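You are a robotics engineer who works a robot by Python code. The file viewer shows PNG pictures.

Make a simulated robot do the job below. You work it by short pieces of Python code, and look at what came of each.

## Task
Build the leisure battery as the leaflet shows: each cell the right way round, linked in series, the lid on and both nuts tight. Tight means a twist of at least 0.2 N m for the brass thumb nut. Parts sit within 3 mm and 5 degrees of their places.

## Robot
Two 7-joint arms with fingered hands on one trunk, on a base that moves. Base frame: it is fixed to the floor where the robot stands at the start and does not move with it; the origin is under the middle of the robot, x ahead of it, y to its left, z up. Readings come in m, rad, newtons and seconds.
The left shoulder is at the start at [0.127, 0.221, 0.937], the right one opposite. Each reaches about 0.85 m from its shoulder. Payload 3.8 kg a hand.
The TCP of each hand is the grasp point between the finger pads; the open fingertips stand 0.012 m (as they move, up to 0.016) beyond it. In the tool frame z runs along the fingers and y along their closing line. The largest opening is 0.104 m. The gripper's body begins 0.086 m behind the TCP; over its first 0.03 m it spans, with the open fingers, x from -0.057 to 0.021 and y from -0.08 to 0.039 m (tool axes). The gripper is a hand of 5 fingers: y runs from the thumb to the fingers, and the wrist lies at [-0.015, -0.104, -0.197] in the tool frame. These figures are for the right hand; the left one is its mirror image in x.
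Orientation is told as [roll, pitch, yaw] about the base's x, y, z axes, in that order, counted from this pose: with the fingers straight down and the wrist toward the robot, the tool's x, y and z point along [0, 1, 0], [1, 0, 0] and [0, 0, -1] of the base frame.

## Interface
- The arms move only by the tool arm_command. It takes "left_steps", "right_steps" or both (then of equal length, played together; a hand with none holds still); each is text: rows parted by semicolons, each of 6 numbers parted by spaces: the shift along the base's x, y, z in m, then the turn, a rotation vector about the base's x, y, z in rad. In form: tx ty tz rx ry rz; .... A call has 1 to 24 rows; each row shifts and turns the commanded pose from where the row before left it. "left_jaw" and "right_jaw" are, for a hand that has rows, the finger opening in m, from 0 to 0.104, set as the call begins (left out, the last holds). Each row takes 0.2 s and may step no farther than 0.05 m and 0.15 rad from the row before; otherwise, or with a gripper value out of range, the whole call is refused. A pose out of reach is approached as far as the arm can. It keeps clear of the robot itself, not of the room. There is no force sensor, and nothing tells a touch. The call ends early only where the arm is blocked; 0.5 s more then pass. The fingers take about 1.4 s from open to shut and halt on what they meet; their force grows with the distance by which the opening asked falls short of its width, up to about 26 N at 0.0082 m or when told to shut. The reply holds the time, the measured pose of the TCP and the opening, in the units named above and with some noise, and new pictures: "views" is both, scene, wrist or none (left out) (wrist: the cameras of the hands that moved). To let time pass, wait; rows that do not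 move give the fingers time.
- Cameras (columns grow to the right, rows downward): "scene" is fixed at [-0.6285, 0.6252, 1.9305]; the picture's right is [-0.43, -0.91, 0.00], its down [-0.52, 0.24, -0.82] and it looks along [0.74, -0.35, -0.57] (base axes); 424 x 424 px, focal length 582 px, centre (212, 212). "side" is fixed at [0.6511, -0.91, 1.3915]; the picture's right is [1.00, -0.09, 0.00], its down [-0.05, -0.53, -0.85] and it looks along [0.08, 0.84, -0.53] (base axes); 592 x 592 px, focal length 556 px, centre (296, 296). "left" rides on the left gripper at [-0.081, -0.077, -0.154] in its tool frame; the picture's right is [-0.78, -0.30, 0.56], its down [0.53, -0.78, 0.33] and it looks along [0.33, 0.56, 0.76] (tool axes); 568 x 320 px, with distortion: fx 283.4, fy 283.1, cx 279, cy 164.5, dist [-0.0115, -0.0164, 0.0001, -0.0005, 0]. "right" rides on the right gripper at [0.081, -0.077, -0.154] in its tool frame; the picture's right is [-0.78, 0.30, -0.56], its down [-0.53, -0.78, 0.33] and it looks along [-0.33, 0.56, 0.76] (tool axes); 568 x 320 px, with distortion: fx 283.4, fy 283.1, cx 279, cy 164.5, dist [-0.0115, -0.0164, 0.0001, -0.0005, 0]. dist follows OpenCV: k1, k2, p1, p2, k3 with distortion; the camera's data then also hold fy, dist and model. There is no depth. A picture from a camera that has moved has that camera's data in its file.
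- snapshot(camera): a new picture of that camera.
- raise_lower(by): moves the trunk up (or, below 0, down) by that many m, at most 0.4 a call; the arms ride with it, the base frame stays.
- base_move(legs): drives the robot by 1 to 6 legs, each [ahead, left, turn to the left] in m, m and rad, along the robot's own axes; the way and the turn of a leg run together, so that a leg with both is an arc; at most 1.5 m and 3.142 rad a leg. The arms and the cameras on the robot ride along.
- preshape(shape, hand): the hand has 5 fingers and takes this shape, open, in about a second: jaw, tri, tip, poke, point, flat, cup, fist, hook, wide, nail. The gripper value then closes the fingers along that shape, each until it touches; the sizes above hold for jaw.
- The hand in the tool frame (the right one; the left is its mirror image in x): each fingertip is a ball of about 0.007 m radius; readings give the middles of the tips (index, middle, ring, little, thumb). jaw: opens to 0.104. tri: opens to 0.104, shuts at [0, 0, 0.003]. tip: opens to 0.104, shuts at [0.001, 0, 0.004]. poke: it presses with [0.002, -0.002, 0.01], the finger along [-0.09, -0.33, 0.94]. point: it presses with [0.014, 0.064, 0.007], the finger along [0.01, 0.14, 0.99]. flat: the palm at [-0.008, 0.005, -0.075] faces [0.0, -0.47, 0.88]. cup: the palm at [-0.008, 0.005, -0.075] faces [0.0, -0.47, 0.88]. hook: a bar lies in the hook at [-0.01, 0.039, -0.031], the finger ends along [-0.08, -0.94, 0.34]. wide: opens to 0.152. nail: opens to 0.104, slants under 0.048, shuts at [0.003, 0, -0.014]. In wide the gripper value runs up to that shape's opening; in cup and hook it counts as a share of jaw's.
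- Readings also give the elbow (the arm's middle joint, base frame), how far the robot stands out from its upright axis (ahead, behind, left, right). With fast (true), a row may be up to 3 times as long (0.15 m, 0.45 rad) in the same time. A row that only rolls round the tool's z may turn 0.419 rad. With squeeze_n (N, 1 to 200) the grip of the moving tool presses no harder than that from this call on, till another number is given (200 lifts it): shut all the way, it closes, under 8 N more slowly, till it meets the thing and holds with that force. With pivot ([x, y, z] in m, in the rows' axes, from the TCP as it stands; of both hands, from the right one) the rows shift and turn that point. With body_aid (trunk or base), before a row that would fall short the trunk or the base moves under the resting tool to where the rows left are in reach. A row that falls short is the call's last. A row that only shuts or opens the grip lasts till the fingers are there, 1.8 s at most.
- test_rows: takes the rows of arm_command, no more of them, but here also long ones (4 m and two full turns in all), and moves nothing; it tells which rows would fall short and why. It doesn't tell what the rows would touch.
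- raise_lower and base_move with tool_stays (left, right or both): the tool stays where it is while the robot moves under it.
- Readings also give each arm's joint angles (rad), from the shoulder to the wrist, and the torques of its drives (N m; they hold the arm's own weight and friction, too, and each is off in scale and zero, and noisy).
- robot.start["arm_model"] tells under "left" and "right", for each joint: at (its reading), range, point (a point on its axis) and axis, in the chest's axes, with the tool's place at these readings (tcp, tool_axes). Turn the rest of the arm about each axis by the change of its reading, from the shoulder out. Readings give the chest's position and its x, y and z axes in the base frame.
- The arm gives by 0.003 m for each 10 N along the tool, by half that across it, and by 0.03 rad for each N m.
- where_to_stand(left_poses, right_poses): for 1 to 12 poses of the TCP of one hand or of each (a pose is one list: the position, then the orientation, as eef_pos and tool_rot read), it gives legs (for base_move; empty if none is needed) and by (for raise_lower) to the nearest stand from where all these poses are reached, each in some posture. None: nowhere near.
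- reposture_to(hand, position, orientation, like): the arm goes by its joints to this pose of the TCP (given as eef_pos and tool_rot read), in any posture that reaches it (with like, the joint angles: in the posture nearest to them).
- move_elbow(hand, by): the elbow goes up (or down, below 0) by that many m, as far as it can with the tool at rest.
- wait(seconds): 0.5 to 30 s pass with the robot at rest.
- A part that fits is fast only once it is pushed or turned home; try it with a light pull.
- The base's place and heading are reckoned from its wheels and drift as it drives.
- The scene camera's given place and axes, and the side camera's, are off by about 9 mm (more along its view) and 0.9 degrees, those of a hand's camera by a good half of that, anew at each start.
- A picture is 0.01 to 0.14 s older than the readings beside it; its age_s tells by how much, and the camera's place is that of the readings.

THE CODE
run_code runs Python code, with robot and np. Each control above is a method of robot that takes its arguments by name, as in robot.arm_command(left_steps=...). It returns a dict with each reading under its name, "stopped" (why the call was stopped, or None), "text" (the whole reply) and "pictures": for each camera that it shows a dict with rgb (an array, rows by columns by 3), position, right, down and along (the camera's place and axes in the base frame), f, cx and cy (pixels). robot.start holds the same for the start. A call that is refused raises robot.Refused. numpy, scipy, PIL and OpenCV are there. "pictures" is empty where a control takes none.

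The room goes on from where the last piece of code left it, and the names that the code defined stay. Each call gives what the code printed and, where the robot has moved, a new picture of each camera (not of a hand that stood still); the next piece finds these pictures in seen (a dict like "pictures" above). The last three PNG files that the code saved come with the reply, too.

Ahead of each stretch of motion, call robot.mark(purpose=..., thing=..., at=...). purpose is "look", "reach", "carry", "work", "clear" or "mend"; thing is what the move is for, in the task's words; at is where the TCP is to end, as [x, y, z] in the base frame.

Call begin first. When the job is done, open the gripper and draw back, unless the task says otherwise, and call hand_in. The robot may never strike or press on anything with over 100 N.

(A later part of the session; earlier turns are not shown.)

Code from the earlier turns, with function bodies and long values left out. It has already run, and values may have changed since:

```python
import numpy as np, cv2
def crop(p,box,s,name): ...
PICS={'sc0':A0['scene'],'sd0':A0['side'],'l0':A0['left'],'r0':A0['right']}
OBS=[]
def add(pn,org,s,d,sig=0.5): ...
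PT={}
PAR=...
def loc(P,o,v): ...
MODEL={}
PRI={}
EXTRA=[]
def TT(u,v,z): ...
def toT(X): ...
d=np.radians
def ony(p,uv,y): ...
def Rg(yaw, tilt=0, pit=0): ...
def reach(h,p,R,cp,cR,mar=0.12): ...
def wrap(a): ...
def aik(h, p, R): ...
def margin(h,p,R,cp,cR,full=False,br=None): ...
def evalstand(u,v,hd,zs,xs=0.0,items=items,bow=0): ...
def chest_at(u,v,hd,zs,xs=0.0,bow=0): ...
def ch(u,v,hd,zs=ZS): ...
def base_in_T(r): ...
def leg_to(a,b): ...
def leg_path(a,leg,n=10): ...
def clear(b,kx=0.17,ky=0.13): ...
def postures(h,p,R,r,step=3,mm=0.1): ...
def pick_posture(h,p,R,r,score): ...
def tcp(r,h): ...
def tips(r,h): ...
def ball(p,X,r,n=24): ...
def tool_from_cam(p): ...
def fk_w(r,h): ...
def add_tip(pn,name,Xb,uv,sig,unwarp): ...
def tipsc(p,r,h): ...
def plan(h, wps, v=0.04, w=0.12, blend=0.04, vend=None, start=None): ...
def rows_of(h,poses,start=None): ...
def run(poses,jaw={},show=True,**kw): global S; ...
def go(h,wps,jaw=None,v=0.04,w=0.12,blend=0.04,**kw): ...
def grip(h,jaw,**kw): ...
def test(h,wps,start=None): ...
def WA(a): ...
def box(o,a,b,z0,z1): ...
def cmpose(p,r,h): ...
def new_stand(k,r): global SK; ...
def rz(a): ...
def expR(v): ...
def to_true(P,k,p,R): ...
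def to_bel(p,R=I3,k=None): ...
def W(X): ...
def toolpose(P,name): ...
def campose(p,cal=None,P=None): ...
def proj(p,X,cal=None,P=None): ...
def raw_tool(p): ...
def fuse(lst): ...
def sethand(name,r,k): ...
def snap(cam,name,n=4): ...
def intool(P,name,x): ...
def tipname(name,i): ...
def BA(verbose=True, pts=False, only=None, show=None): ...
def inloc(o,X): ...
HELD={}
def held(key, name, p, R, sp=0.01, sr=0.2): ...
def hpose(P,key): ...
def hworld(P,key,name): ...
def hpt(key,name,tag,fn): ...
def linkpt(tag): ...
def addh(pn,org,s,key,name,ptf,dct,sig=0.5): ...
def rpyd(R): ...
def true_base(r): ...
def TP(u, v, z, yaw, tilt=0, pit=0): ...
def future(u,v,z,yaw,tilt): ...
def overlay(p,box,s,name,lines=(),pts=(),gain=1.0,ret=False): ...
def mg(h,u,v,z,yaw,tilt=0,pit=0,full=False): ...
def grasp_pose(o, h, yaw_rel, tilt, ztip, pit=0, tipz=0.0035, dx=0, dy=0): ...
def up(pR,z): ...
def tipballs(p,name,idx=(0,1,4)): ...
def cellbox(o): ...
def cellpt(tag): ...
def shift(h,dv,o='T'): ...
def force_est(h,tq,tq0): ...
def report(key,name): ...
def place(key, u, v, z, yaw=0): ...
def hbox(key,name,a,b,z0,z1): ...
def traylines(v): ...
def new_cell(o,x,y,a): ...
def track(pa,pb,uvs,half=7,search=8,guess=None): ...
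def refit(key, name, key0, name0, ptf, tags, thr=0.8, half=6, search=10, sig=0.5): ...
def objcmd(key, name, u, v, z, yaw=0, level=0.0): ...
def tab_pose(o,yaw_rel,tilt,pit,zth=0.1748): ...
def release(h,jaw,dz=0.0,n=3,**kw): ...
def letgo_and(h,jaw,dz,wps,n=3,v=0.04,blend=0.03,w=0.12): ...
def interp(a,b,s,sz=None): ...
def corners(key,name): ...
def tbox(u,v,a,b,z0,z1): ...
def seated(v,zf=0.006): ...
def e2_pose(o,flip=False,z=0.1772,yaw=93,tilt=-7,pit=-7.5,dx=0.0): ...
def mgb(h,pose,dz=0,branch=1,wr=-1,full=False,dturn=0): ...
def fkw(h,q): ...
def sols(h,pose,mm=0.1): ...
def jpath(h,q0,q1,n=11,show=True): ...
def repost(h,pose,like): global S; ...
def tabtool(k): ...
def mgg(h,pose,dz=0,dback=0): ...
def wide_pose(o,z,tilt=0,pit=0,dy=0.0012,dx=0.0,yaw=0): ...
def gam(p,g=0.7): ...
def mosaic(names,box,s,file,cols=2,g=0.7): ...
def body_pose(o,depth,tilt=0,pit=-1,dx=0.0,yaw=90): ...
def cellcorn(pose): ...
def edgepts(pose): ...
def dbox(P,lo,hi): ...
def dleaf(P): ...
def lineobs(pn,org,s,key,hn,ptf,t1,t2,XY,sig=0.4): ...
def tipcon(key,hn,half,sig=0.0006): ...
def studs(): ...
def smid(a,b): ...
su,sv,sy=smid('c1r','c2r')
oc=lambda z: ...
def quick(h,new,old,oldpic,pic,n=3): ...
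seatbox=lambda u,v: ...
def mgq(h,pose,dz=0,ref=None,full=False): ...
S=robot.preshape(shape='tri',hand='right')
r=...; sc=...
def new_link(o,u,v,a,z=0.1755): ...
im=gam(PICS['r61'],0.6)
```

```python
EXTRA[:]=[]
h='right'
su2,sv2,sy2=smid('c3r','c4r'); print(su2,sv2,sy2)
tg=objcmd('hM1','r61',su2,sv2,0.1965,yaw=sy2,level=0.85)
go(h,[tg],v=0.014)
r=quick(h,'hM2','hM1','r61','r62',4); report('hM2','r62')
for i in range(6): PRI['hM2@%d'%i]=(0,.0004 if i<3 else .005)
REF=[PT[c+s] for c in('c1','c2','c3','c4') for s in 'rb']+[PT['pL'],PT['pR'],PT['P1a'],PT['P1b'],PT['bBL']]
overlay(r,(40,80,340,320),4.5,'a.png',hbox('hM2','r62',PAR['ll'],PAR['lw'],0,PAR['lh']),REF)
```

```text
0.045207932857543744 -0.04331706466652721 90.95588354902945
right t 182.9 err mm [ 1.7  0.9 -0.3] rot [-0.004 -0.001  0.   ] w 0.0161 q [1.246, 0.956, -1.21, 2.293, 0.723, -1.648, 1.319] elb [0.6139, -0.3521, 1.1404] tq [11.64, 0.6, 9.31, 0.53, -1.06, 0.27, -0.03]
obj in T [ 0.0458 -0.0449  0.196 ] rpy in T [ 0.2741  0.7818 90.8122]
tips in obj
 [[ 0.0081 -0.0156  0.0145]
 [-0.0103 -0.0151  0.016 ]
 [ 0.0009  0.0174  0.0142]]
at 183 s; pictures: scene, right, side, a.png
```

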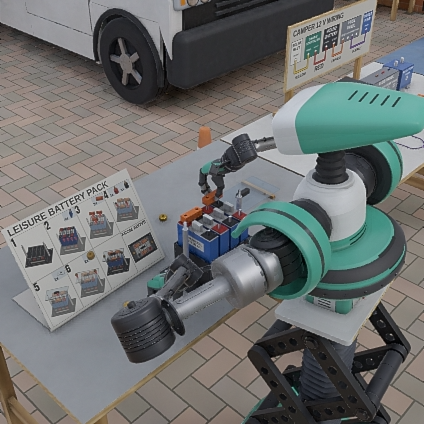

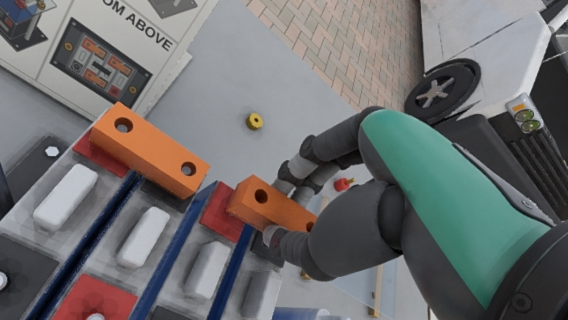

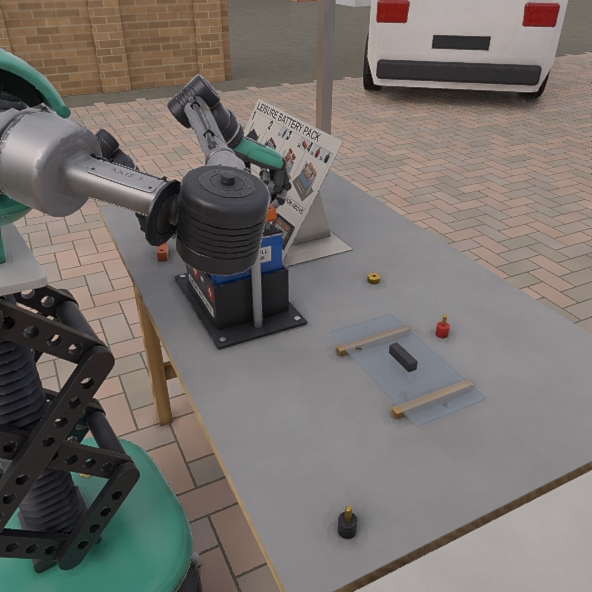

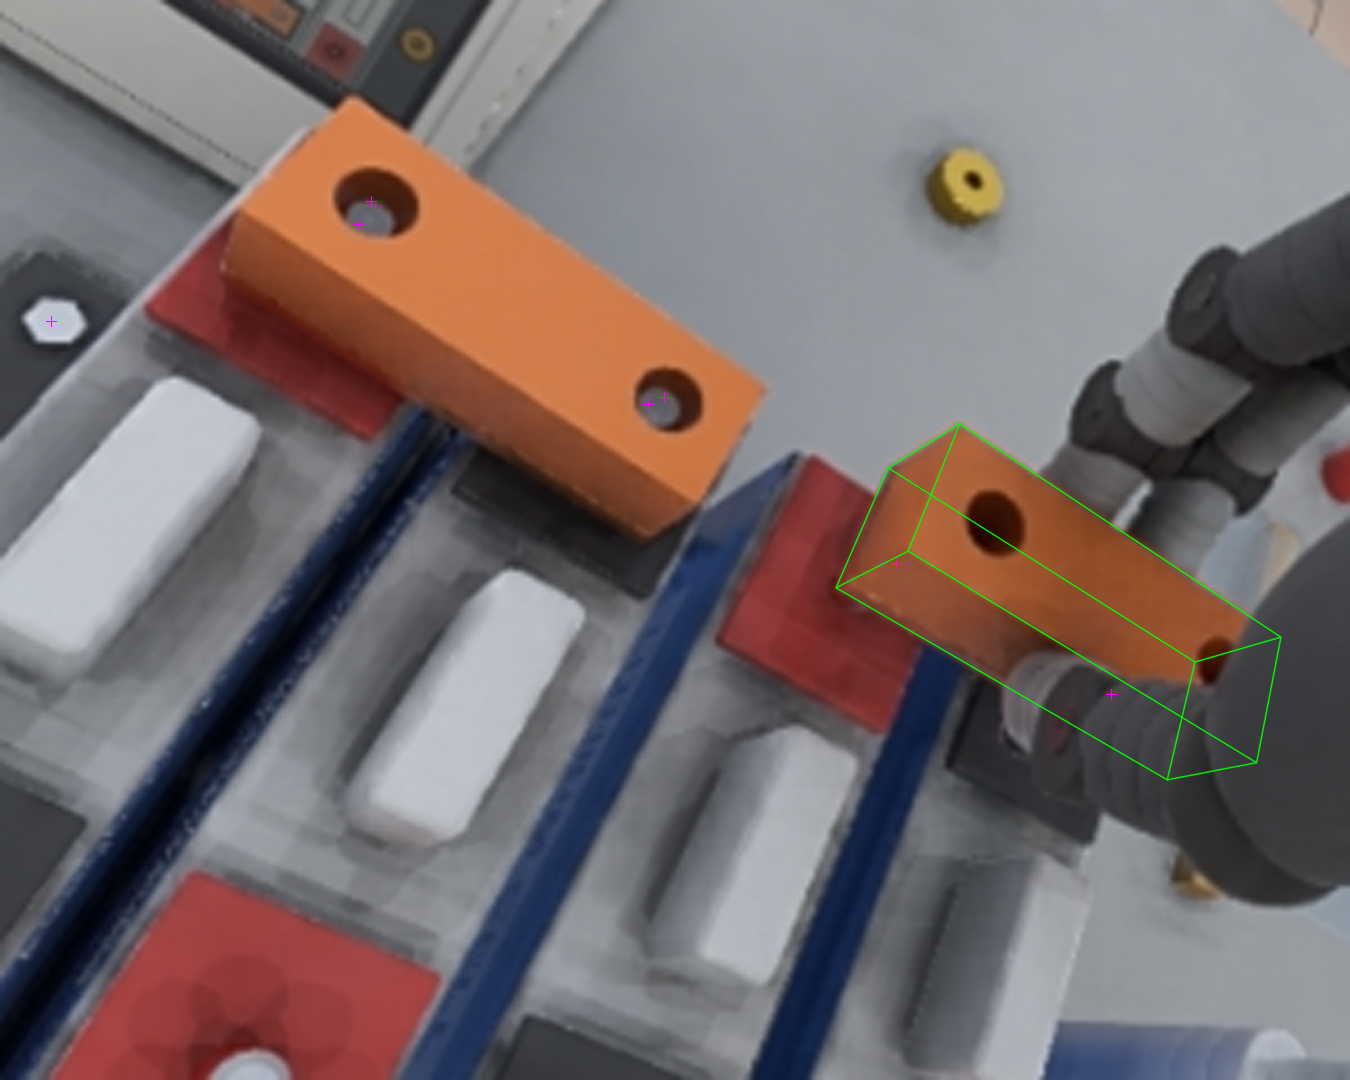

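```python
add('r62',(40,80),4.5,{'P1a':(377,202),'P1b':(668,399),'bBL':(55,320)},0.3)
add('r62',(40,80),4.5,{'c3Ppp':(811,454),'c3qpm':(882,735),'c4qpm':(1094,847),'P1tmm':(768,388),'P1tpm':(353,93),'c2qmm':(441,980),'c2qmp':(194,872)},0.7)
addh('r62',(40,80),4.5,'hM2','r62',linkpt,{'a':(995,523)},0.3)
BA(only=['r62'],show=['hM2@']); report('hM2','r62')
oc=lambda z: objcmd('hM2','r62',su2,sv2,z,yaw=sy2,level=0.0)
TQ0=np.array(S['right_joint torques'])
run({h:[oc(.1952),oc(.1938),oc(.1915),oc(.188)]})
r=quick(h,'hM3','hM2','r62','r63',3); report('hM3','r63'); print(force_est(h,S['right_joint torques'],TQ0))
overlay(r,(140,130,340,290),6.5,'a.png',hbox('hM3','r63',PAR['ll'],PAR['lw'],0,PAR['lh']),REF)
```

```text
hM2@0 0.0002(0.0002); hM2@1 -0.0001(0.0003); hM2@2 -0.0000(0.0003); hM2@3 0.0002(0.0049); hM2@4 0.0006(0.0048); hM2@5 -0.0002(0.0049)
rms 0.7917791630025383
obj in T [ 0.046  -0.0441  0.1954] rpy in T [ 0.3462  0.8345 90.8454]
tips in obj
 [[ 0.0079 -0.0155  0.0146]
 [-0.0105 -0.015   0.016 ]
 [ 0.0007  0.0175  0.0142]]
right t 184.1 err mm [-0.1  0.8  1.6] rot [-0.004 -0.001 -0.002] w 0.0161 q [1.232, 0.955, -1.22, 2.293, 0.705, -1.639, 1.325] elb [0.6133, -0.3515, 1.1403] tq [11.24, 1.01, 9.38, 0.84, -1.18, 0.29, 0.0]
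obj in T [ 0.0444 -0.0438  0.1895] rpy in T [ 0.3672  0.8586 90.8635]
tips in obj
 [[ 0.0079 -0.0155  0.0146]
 [-0.0105 -0.015   0.016 ]
 [ 0.0007  0.0175  0.0142]]
(np.float64(-0.3363065619134181), array([-0.569 , -1.1124,  0.2555]))
at 184 s; pictures: scene, right, side, a.png
```

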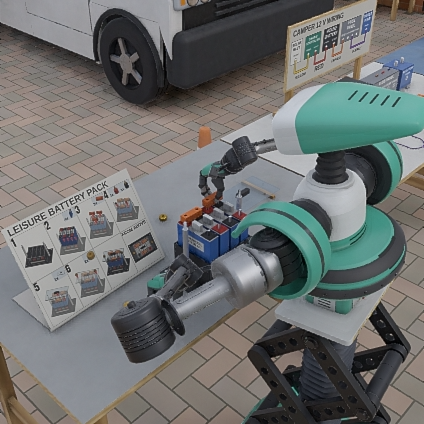

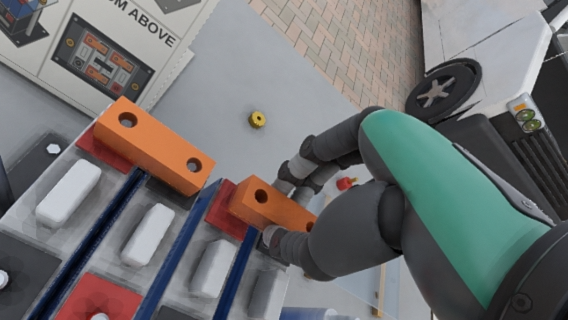

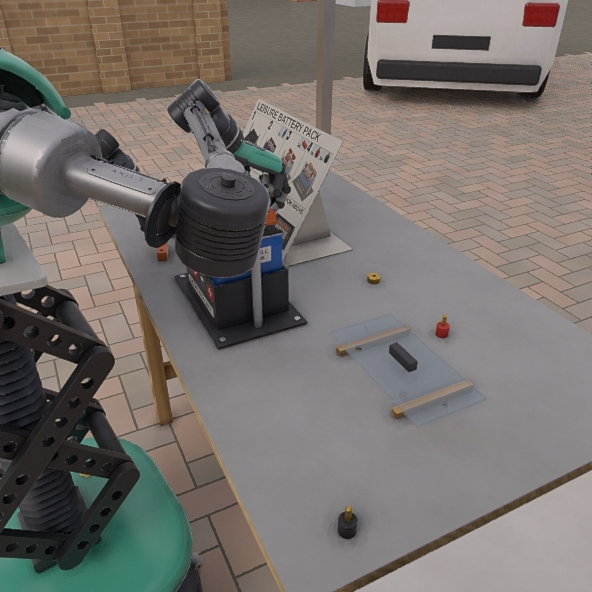

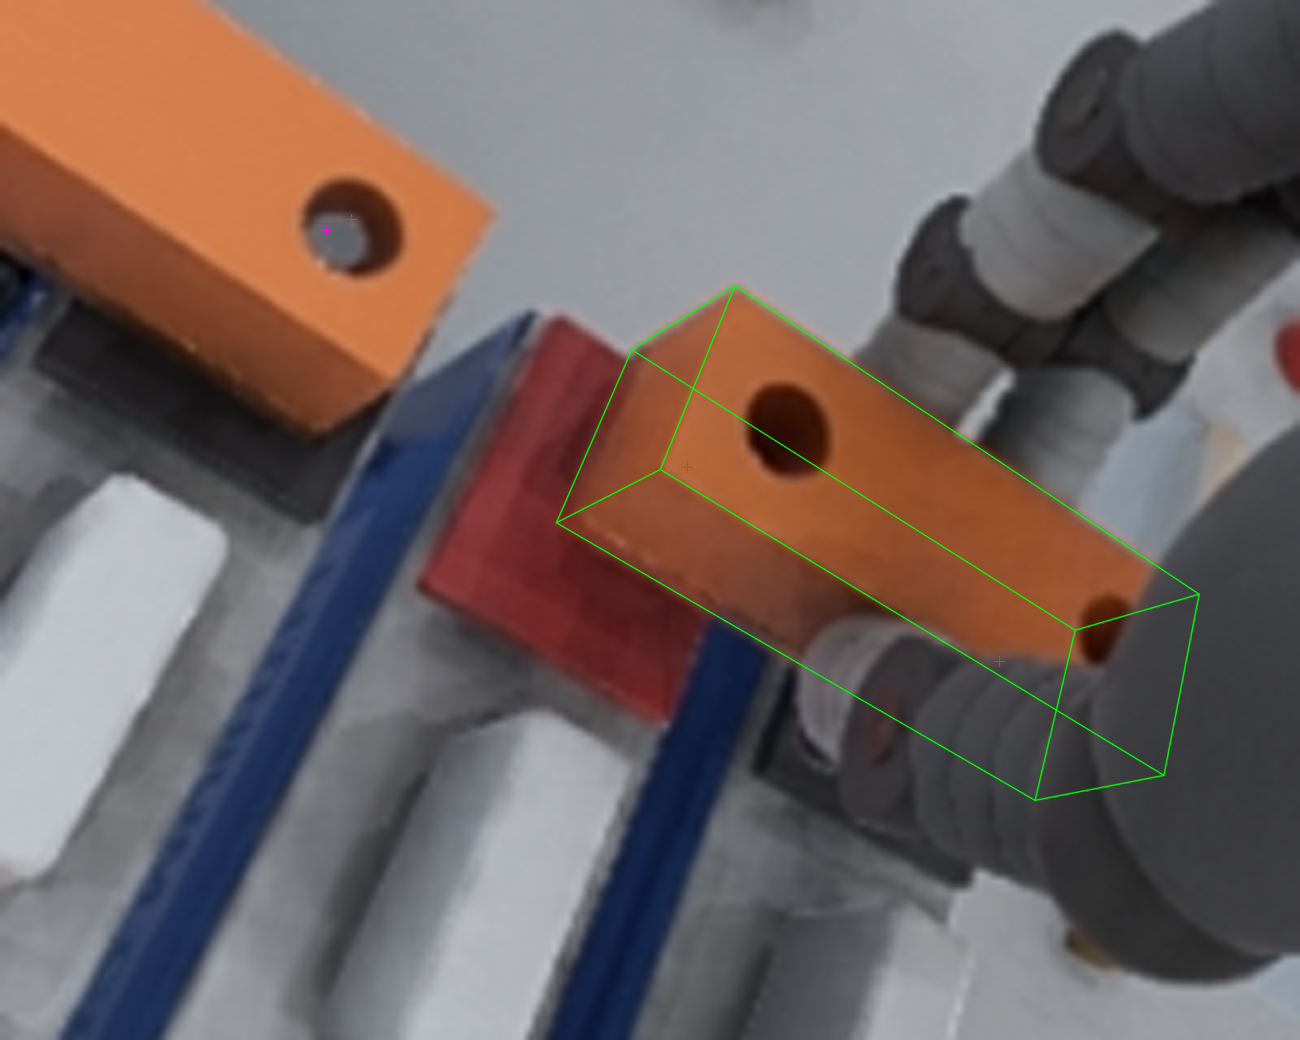

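```python
robot.mark(purpose='work',thing='link on the back studs of cells 3 and 4: press home',at=[float(x) for x in oc(.1755)[0]])
run({h:[oc(.183),oc(.178),oc(.174),oc(.1705),oc(.168)]})
r=quick(h,'hM4','hM2','r62','r64',3); report('hM4','r64'); print(force_est(h,S['right_joint torques'],TQ0))
overlay(r,(60,70,340,290),4.8,'a.png',hbox('hM4','r64',PAR['ll'],PAR['lw'],0,PAR['lh']),REF)
```

```text
right t 185.2 err mm [1.2 0.7 6.3] rot [-0.    -0.007  0.   ] w 0.0164 q [1.201, 0.958, -1.237, 2.288, 0.658, -1.609, 1.335] elb [0.6121, -0.3509, 1.131] tq [6.2, 1.64, 3.94, 0.3, 0.57, -0.05, -0.09]
obj in T [ 0.0453 -0.0437  0.1758] rpy in T [-0.1438  0.7085 90.9152]
tips in obj
 [[ 0.0079 -0.0155  0.0146]
 [-0.0105 -0.015   0.016 ]
 [ 0.0003  0.0154  0.0148]]
(np.float64(-13.489580362226583), array([ -2.5064,  -2.9261, -11.4952]))
at 185 s; pictures: scene, right, side, a.png
```

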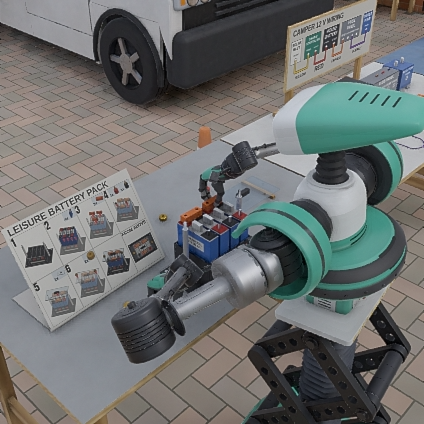

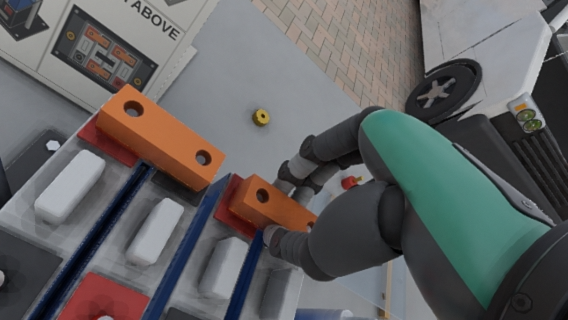

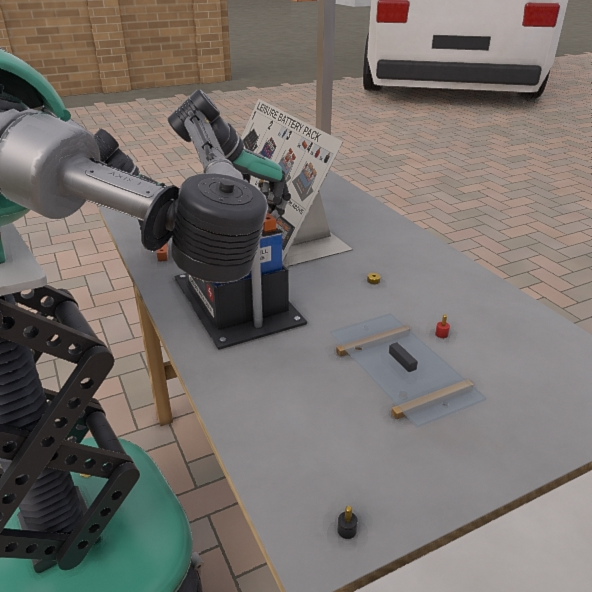

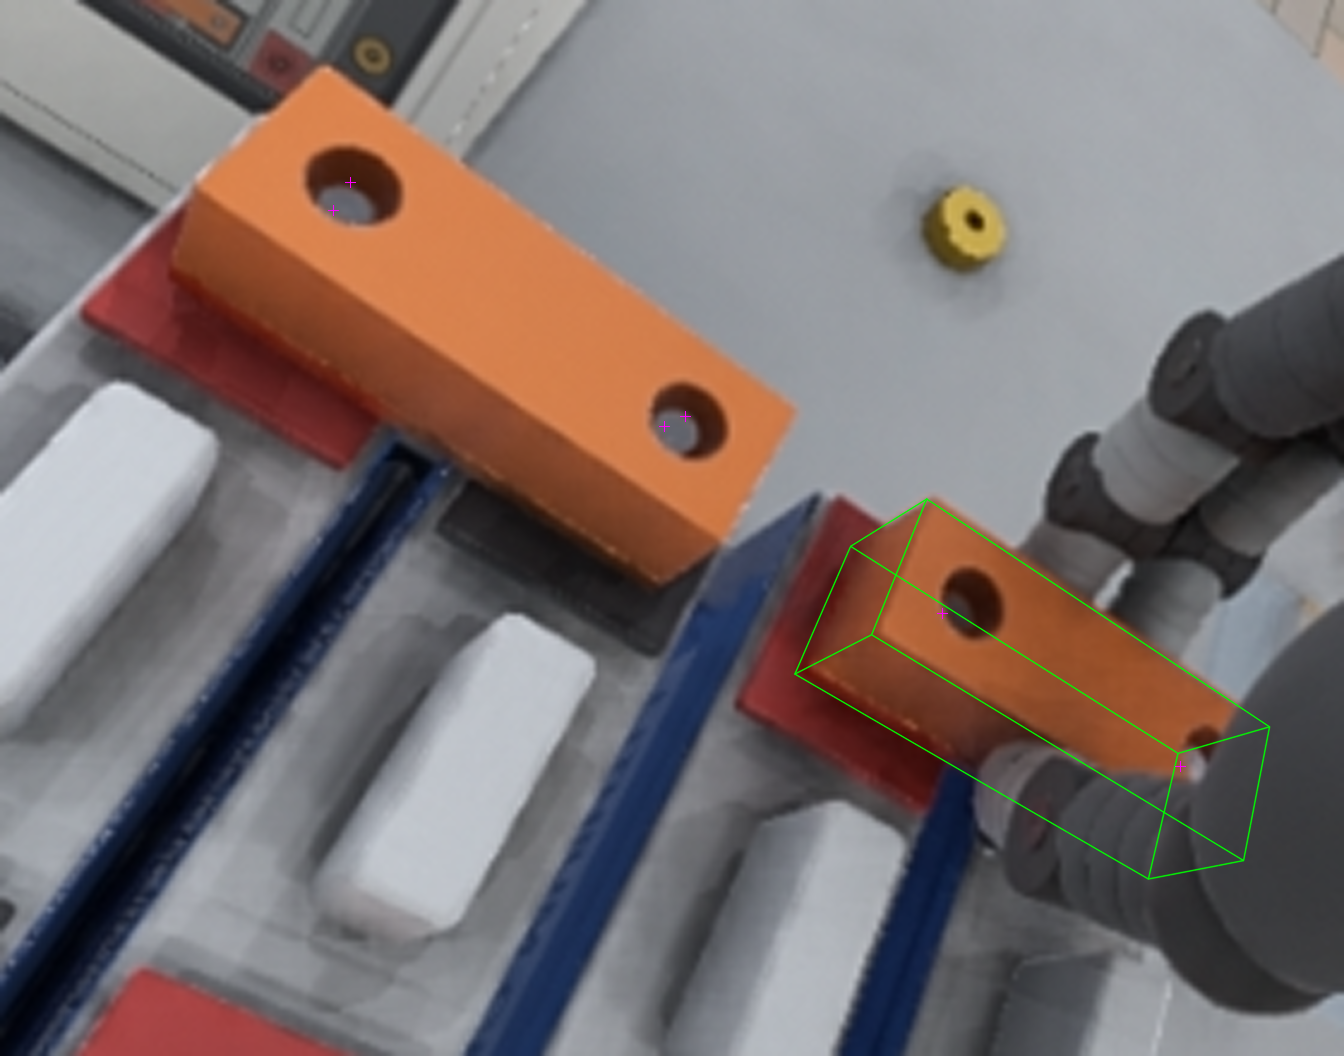

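```python
robot.mark(purpose='work',thing='link on the back studs of cells 3 and 4: light pull',at=[float(x) for x in oc(.179)[0]])
run({h:[oc(.174),oc(.1795)]})
r=quick(h,'hM5','hM2','r62','r65',3); report('hM5','r65'); print(force_est(h,S['right_joint torques'],TQ0))
overlay(r,(60,70,340,290),4.8,'a.png',hbox('hM5','r65',PAR['ll'],PAR['lw'],0,PAR['lh']),REF)
print(toT(PT['capR']),toT(PT['capK']),toT(PT['nutA']),toT(PT['nutB']))
```

```text
right t 186.1 err mm [0.1 0.6 0.3] rot [-0.004 -0.002 -0.001] w 0.0162 q [1.21, 0.958, -1.225, 2.293, 0.679, -1.625, 1.328] elb [0.6126, -0.3518, 1.133] tq [12.25, 0.65, 9.8, 0.49, -0.92, 0.15, -0.05]
obj in T [ 0.0451 -0.0437  0.1806] rpy in T [ 0.2531  0.8529 90.9243]
tips in obj
 [[ 0.0079 -0.0155  0.0146]
 [-0.0105 -0.015   0.016 ]
 [ 0.0003  0.0154  0.0148]]
(np.float64(1.2426743583719884), array([-0.0274, -0.4367,  1.4091]))
[ 0.2979 -0.2779  0.042 ] [-0.0691 -0.5512  0.0421] [0.0444 0.2972 0.0111] [ 0.2926 -0.0568  0.011 ]
at 186 s; pictures: scene, right, side, a.png
```

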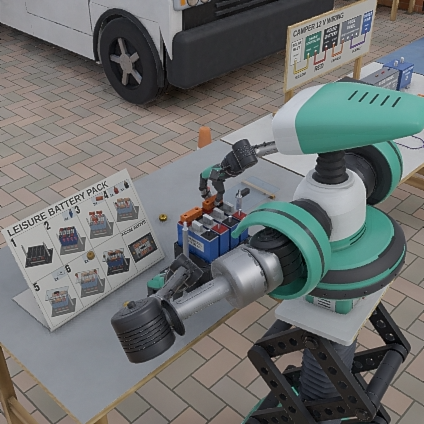

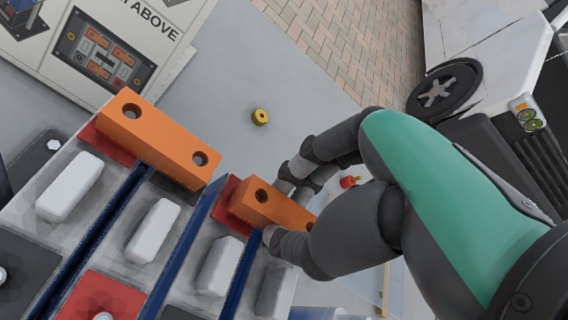

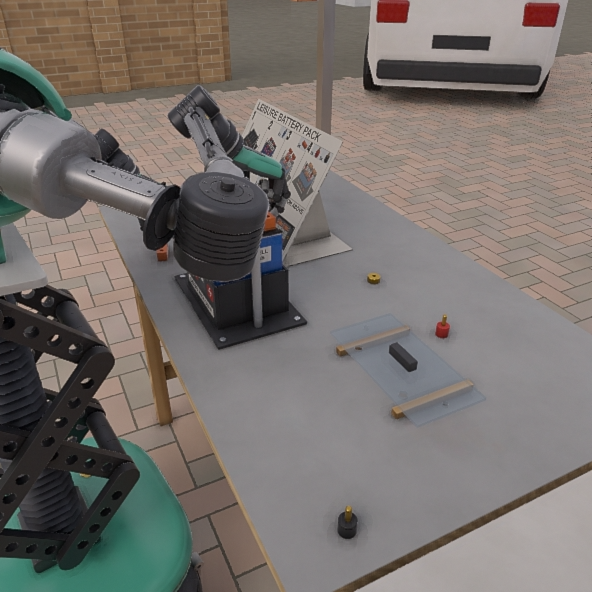

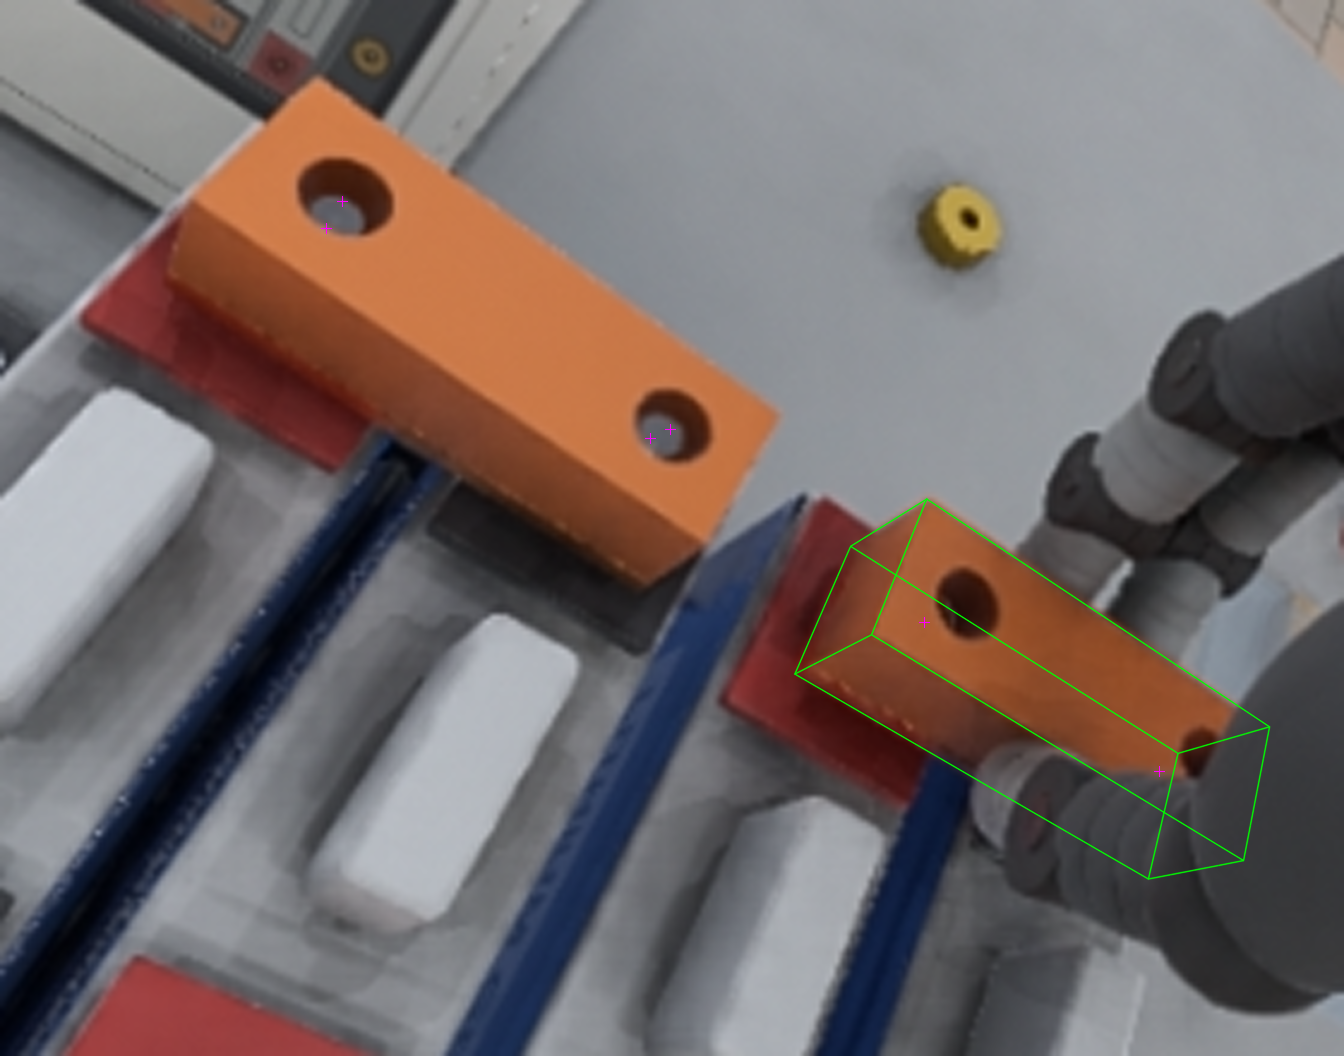

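```python
robot.mark(purpose='work',thing='link on the back studs of cells 3 and 4: press home again',at=[float(x) for x in oc(.1755)[0]])
run({h:[oc(.175),oc(.170),oc(.165),oc(.161),oc(.161)]},{h:0.0},squeeze_n=200)
r=quick(h,'hM6','hM2','r62','r66',3); report('hM6','r66'); print(force_est(h,S['right_joint torques'],TQ0))
overlay(r,(140,130,340,290),6,'b.png',hbox('hM6','r66',PAR['ll'],PAR['lw'],0,PAR['lh']),REF)
run({h:[oc(.170),oc(.1785)]})
r=quick(h,'hM7','hM2','r62','r67',3); report('hM7','r67'); print(force_est(h,S['right_joint torques'],TQ0))
overlay(r,(140,130,340,290),6,'a.png',hbox('hM7','r67',PAR['ll'],PAR['lw'],0,PAR['lh']),REF)
```

```text
right t 187.5 err mm [-0.9 -0.6 12.6] rot [ 0.008 -0.011  0.001] w 0.0155 q [1.204, 0.967, -1.253, 2.288, 0.649, -1.592, 1.346] elb [0.6099, -0.3512, 1.135] tq [1.03, 2.11, -0.59, -1.3, 1.94, -0.2, -0.11]
obj in T [ 0.0447 -0.0445  0.1754] rpy in T [-0.5451  0.3838 90.8658]
tips in obj
 [[ 0.0078 -0.0138  0.0153]
 [-0.009  -0.0151  0.0165]
 [-0.0012  0.0162  0.0154]]
(np.float64(-25.814684873447597), array([ -1.3341,  -2.1088, -24.542 ]))
right t 188.4 err mm [-0.3 -0.2  0.8] rot [-0.     0.    -0.001] w 0.0148 q [1.213, 0.962, -1.239, 2.293, 0.675, -1.614, 1.337] elb [0.6126, -0.3526, 1.1333] tq [11.74, 0.76, 9.96, 1.12, -0.58, 0.05, -0.09]
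obj in T [ 0.0441 -0.0441  0.1802] rpy in T [ 0.2926  0.6274 90.8398]
tips in obj
 [[ 0.0079 -0.015   0.0144]
 [-0.0093 -0.0156  0.0156]
 [ 0.0004  0.016   0.015 ]]
(np.float64(0.8287132297377683), array([-1.9199, -2.042 ,  2.2815]))
at 188 s; pictures: scene, side, b.png, a.png
```

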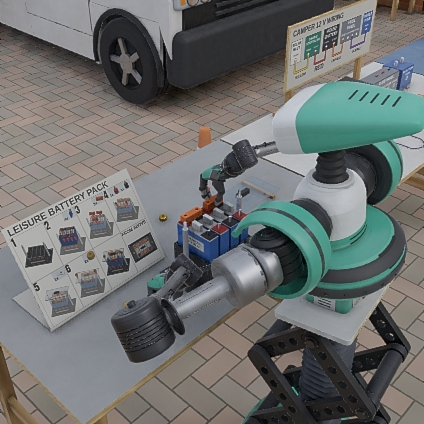

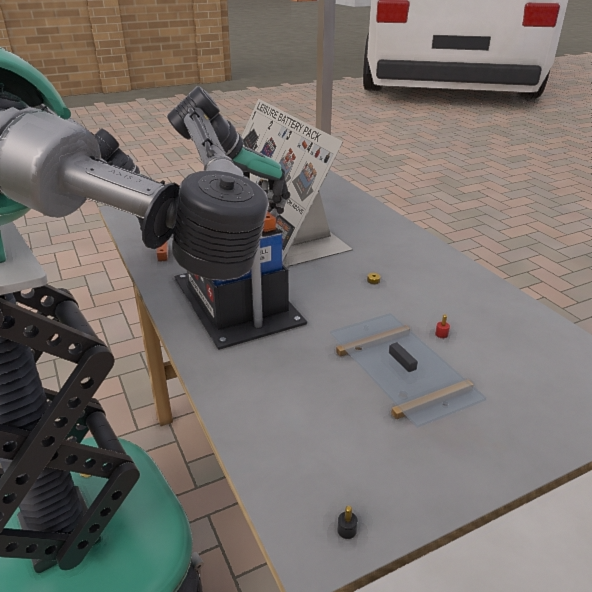

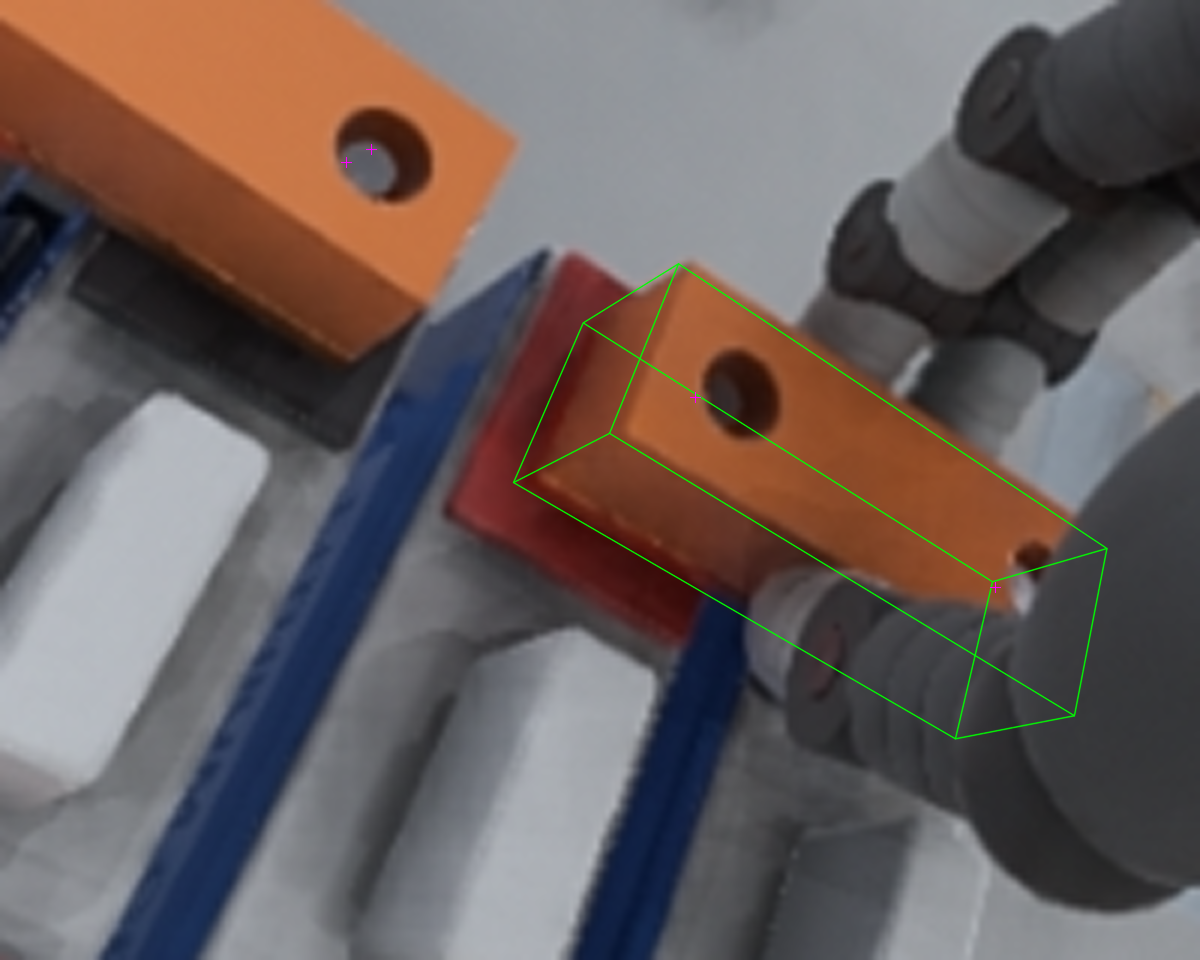

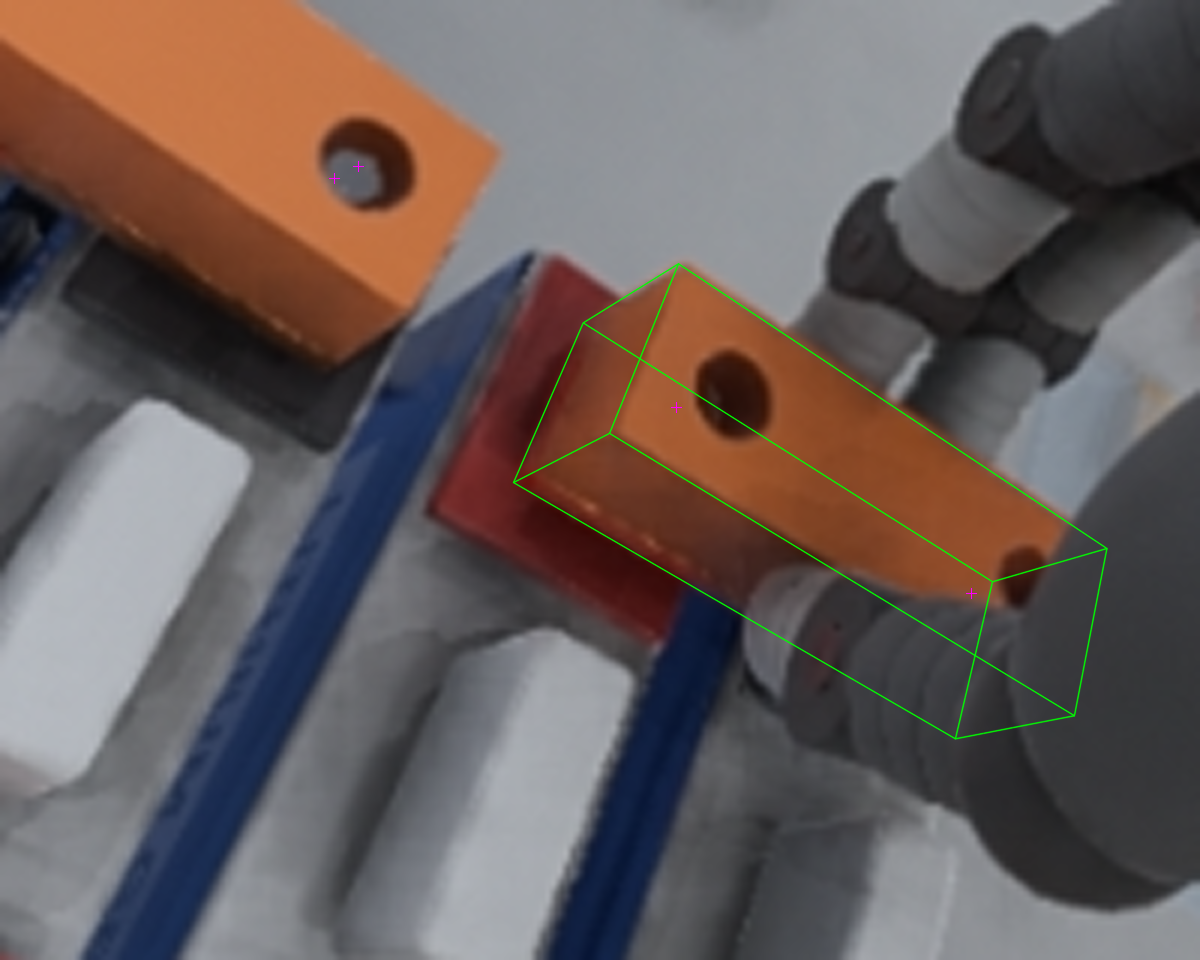

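```python
gL1=to_bel(*grasp_pose('L1','left',-90,6,0.0143,pit=1))
pl=plan('left',[gL1],v=0.014); pr=[oc(.176),oc(.1738)]
robot.mark(purpose='reach',thing='link for the front studs of cells 2 and 3 (left hand); the right sets its link back home',at=[float(x) for x in gL1[0]])
run({'right':pr,'left':pl},{'left':0.04})
l=snap('left','l16',3)
print(np.round([inloc('L1',intool(PAR,'l16',t)) for t in PICS['l16']['tips']],4))
overlay(l,(200,120,400,300),6,'a.png',box('L1',PAR['ll'],PAR['lw'],0,PAR['lh'])+tipballs(l,'l16'),[PT['L1a'],PT['L1b']])
for pts in [[(-.08,.26,.07,-16),(-.04,.23,.17,-14),(-.01,.17,.255,-10),(-.01,.11,.26,-6),(-.035,.04,.255,0),(-.045,0,.245,0)],[(-.08,.26,.07,-16),(-.06,.2,.14,-14),(-.05,.15,.22,-10),(-.05,.1,.25,-6),(-.045,.04,.25,0)]]:
    print([mgq('left',TP(u,v,z,yw,6,1)) for u,v,z,yw in pts])
for yw in(0,20,45,70): print(yw,[mgq('right',TP(u,v,z,yw,0,0)) for u,v,z in[(-.069,-.551,.015),(-.069,-.551,.08),(-.03,-.3,.2),(-.045,-.15,.26),(-.045,-.066,.24),(-.045,-.066,.19),(-.045,.066,.24),(-.045,.066,.19),(.298,-.278,.015)]])
```

```text
right t 190.3 err mm [ 0.6 -0.2  1.7] rot [-0.001 -0.002 -0.001] w 0.0138 q [1.204, 0.963, -1.243, 2.292, 0.665, -1.607, 1.339] elb [0.6107, -0.3523, 1.1345] tq [9.54, 1.38, 7.6, 0.66, -0.22, -0.1, -0.12]
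left t 190.3 err mm [ 0.7 -0.1 -0.6] rot [ 0.003 -0.     0.003] w 0.0396 q [1.222, 1.166, -1.876, 2.267, 0.274, -0.901, 1.143] elb [0.1021, 0.4193, 1.1382] tq [13.49, 3.08, 4.28, 3.33, -0.46, 0.24, -0.09]
[[-0.0084 -0.0285  0.0116]
 [ 0.0091 -0.0283  0.0142]
 [ 0.0184  0.0046  0.0747]
 [ 0.029   0.0058  0.0829]
 [ 0.0001  0.0267  0.0149]]
[0.13, 0.12, 0.25, 0.34, 0.42, 0.49]
[0.13, 0.09, 0.13, 0.22, 0.39]
0 [0.67, 0.48, 0.03, -0.16, -0.09, -0.08, 0.19, 0.2, 0.74]
20 [0.62, 0.5, 0.14, -0.12, -0.1, -0.09, 0.13, 0.14, 0.48]
45 [0.34, 0.47, 0.3, 0.0, -0.02, -0.01, 0.14, 0.15, -9]
70 [0.61, 0.38, 0.48, 0.17, 0.12, 0.13, 0.24, 0.25, -9]
at 190 s; pictures: scene, right, left, side, a.png
```

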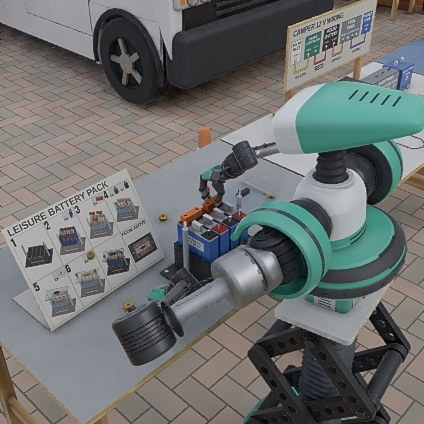

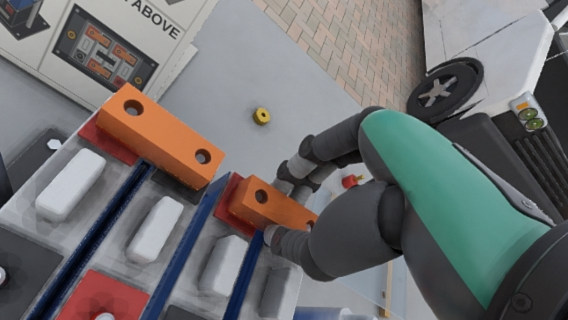

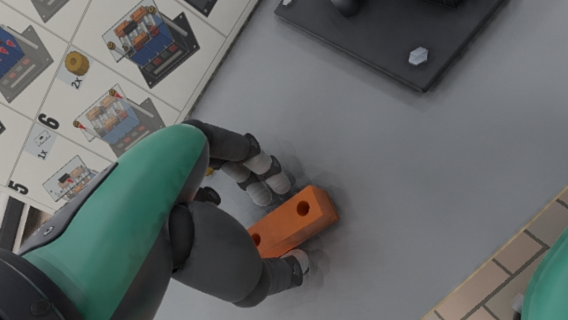

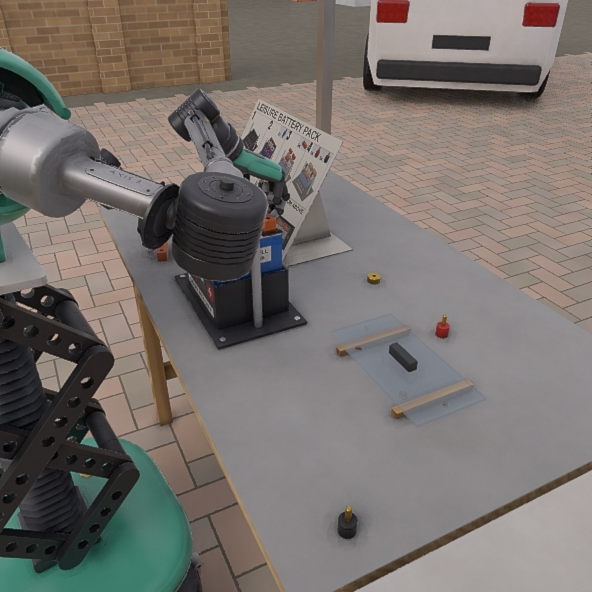

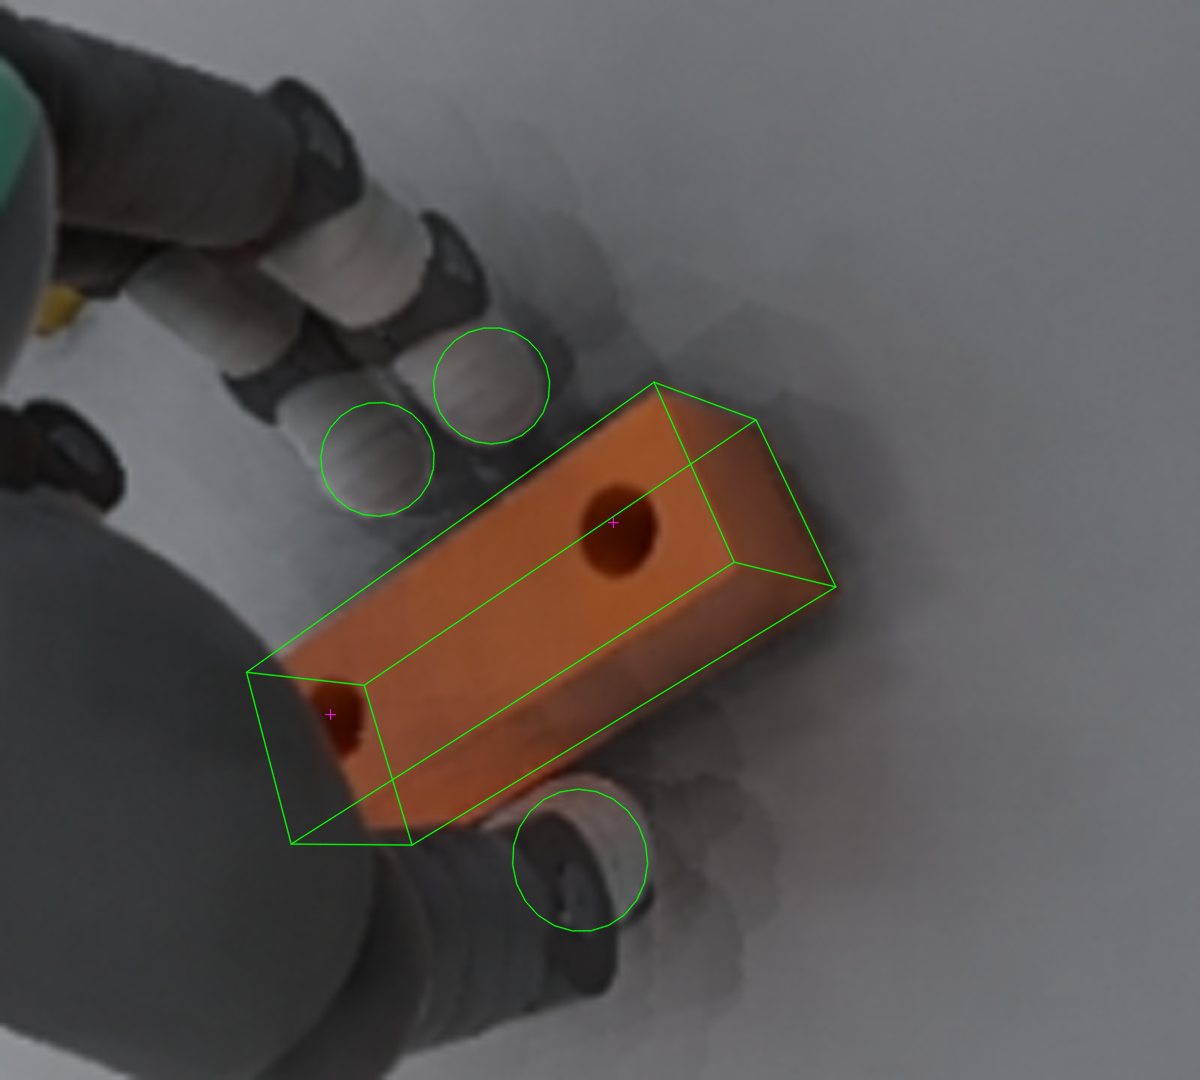

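```python
for yw in(70,90,105,120):
    for tilt in(0,10): print(yw,tilt,[mgq('right',TP(u,v,z,yw,tilt,0)) for u,v,z in[(-.069,-.551,.015),(-.069,-.551,.08),(-.03,-.3,.2),(-.045,-.15,.26),(-.045,-.066,.24),(-.045,-.066,.19),(-.045,.066,.24),(-.045,.066,.19)]])
for yw in(0,20,45,60,70,90): print(yw,mgq('right',TP(-.069,-.551,.015,yw,0,0),full=True))
sd=PICS['sd66']; crop(sd,(325,495,370,545),20,'a.png'); crop(PICS['r38'],(125,10,175,60),18,'b.png')
print([(o[0],o[1],o[2]) for o in OBS if o[1].startswith('cap')])
```

```text
70 0 [0.61, 0.38, 0.48, 0.17, 0.12, 0.13, 0.24, 0.25]
70 10 [0.46, 0.44, 0.61, 0.29, 0.24, 0.25, 0.34, 0.35]
90 0 [0.48, 0.45, 0.6, 0.3, 0.26, 0.27, 0.37, 0.38]
90 10 [0.24, 0.33, 0.58, 0.43, 0.39, 0.4, 0.49, 0.5]
105 0 [0.38, 0.37, 0.58, 0.39, 0.36, 0.37, 0.48, 0.48]
105 10 [-9, 0.28, 0.5, 0.51, 0.49, 0.5, 0.62, 0.63]
120 0 [0.24, 0.29, 0.5, 0.48, 0.46, 0.47, 0.59, 0.6]
120 10 [0.25, 0.25, 0.44, 0.49, 0.59, 0.6, 0.69, 0.75]
0 (0.67, array([ 0.2 ,  1.9 , -1.31,  1.58, -2.16, -0.33, -2.29]))
20 (0.62, array([-0.39,  1.92, -0.94,  1.41, -2.24, -0.68, -2.33]))
45 (0.34, array([-0.74,  1.89, -0.64,  1.16, -2.52, -0.98, -2.38]))
60 (0.15, array([-1.  ,  1.89, -0.4 ,  1.  , -2.64, -1.16, -2.47]))
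70 (0.61, array([-0.4 ,  1.28,  0.17,  0.9 ,  2.2 , -1.4 , -2.03]))
90 (0.48, array([ 0.44,  1.38, -0.92,  0.7 ,  2.39, -1.53, -2.39]))
[('l0', 'capR', array([399.6,  31.6])), ('r0', 'capK', array([286.8, 164.6])), ('sd0', 'capR', array([444.75, 315.75])), ('sd0', 'capK', array([348.5 , 508.25])), ('sc0', 'capR', array([206.2, 182.6])), ('sc0', 'capK', array([335.4, 190.8])), ('l1', 'capR', array([418.75,  85.5 ])), ('r1', 'capR', array([159.4,  51.8])), ('r1', 'capK', array([240.8, 191.2])), ('l2', 'capK', array([446., 228.])), ('r6', 'capR', array([202.6, 205.2]))]
at 190 s; pictures: a.png, b.png
```

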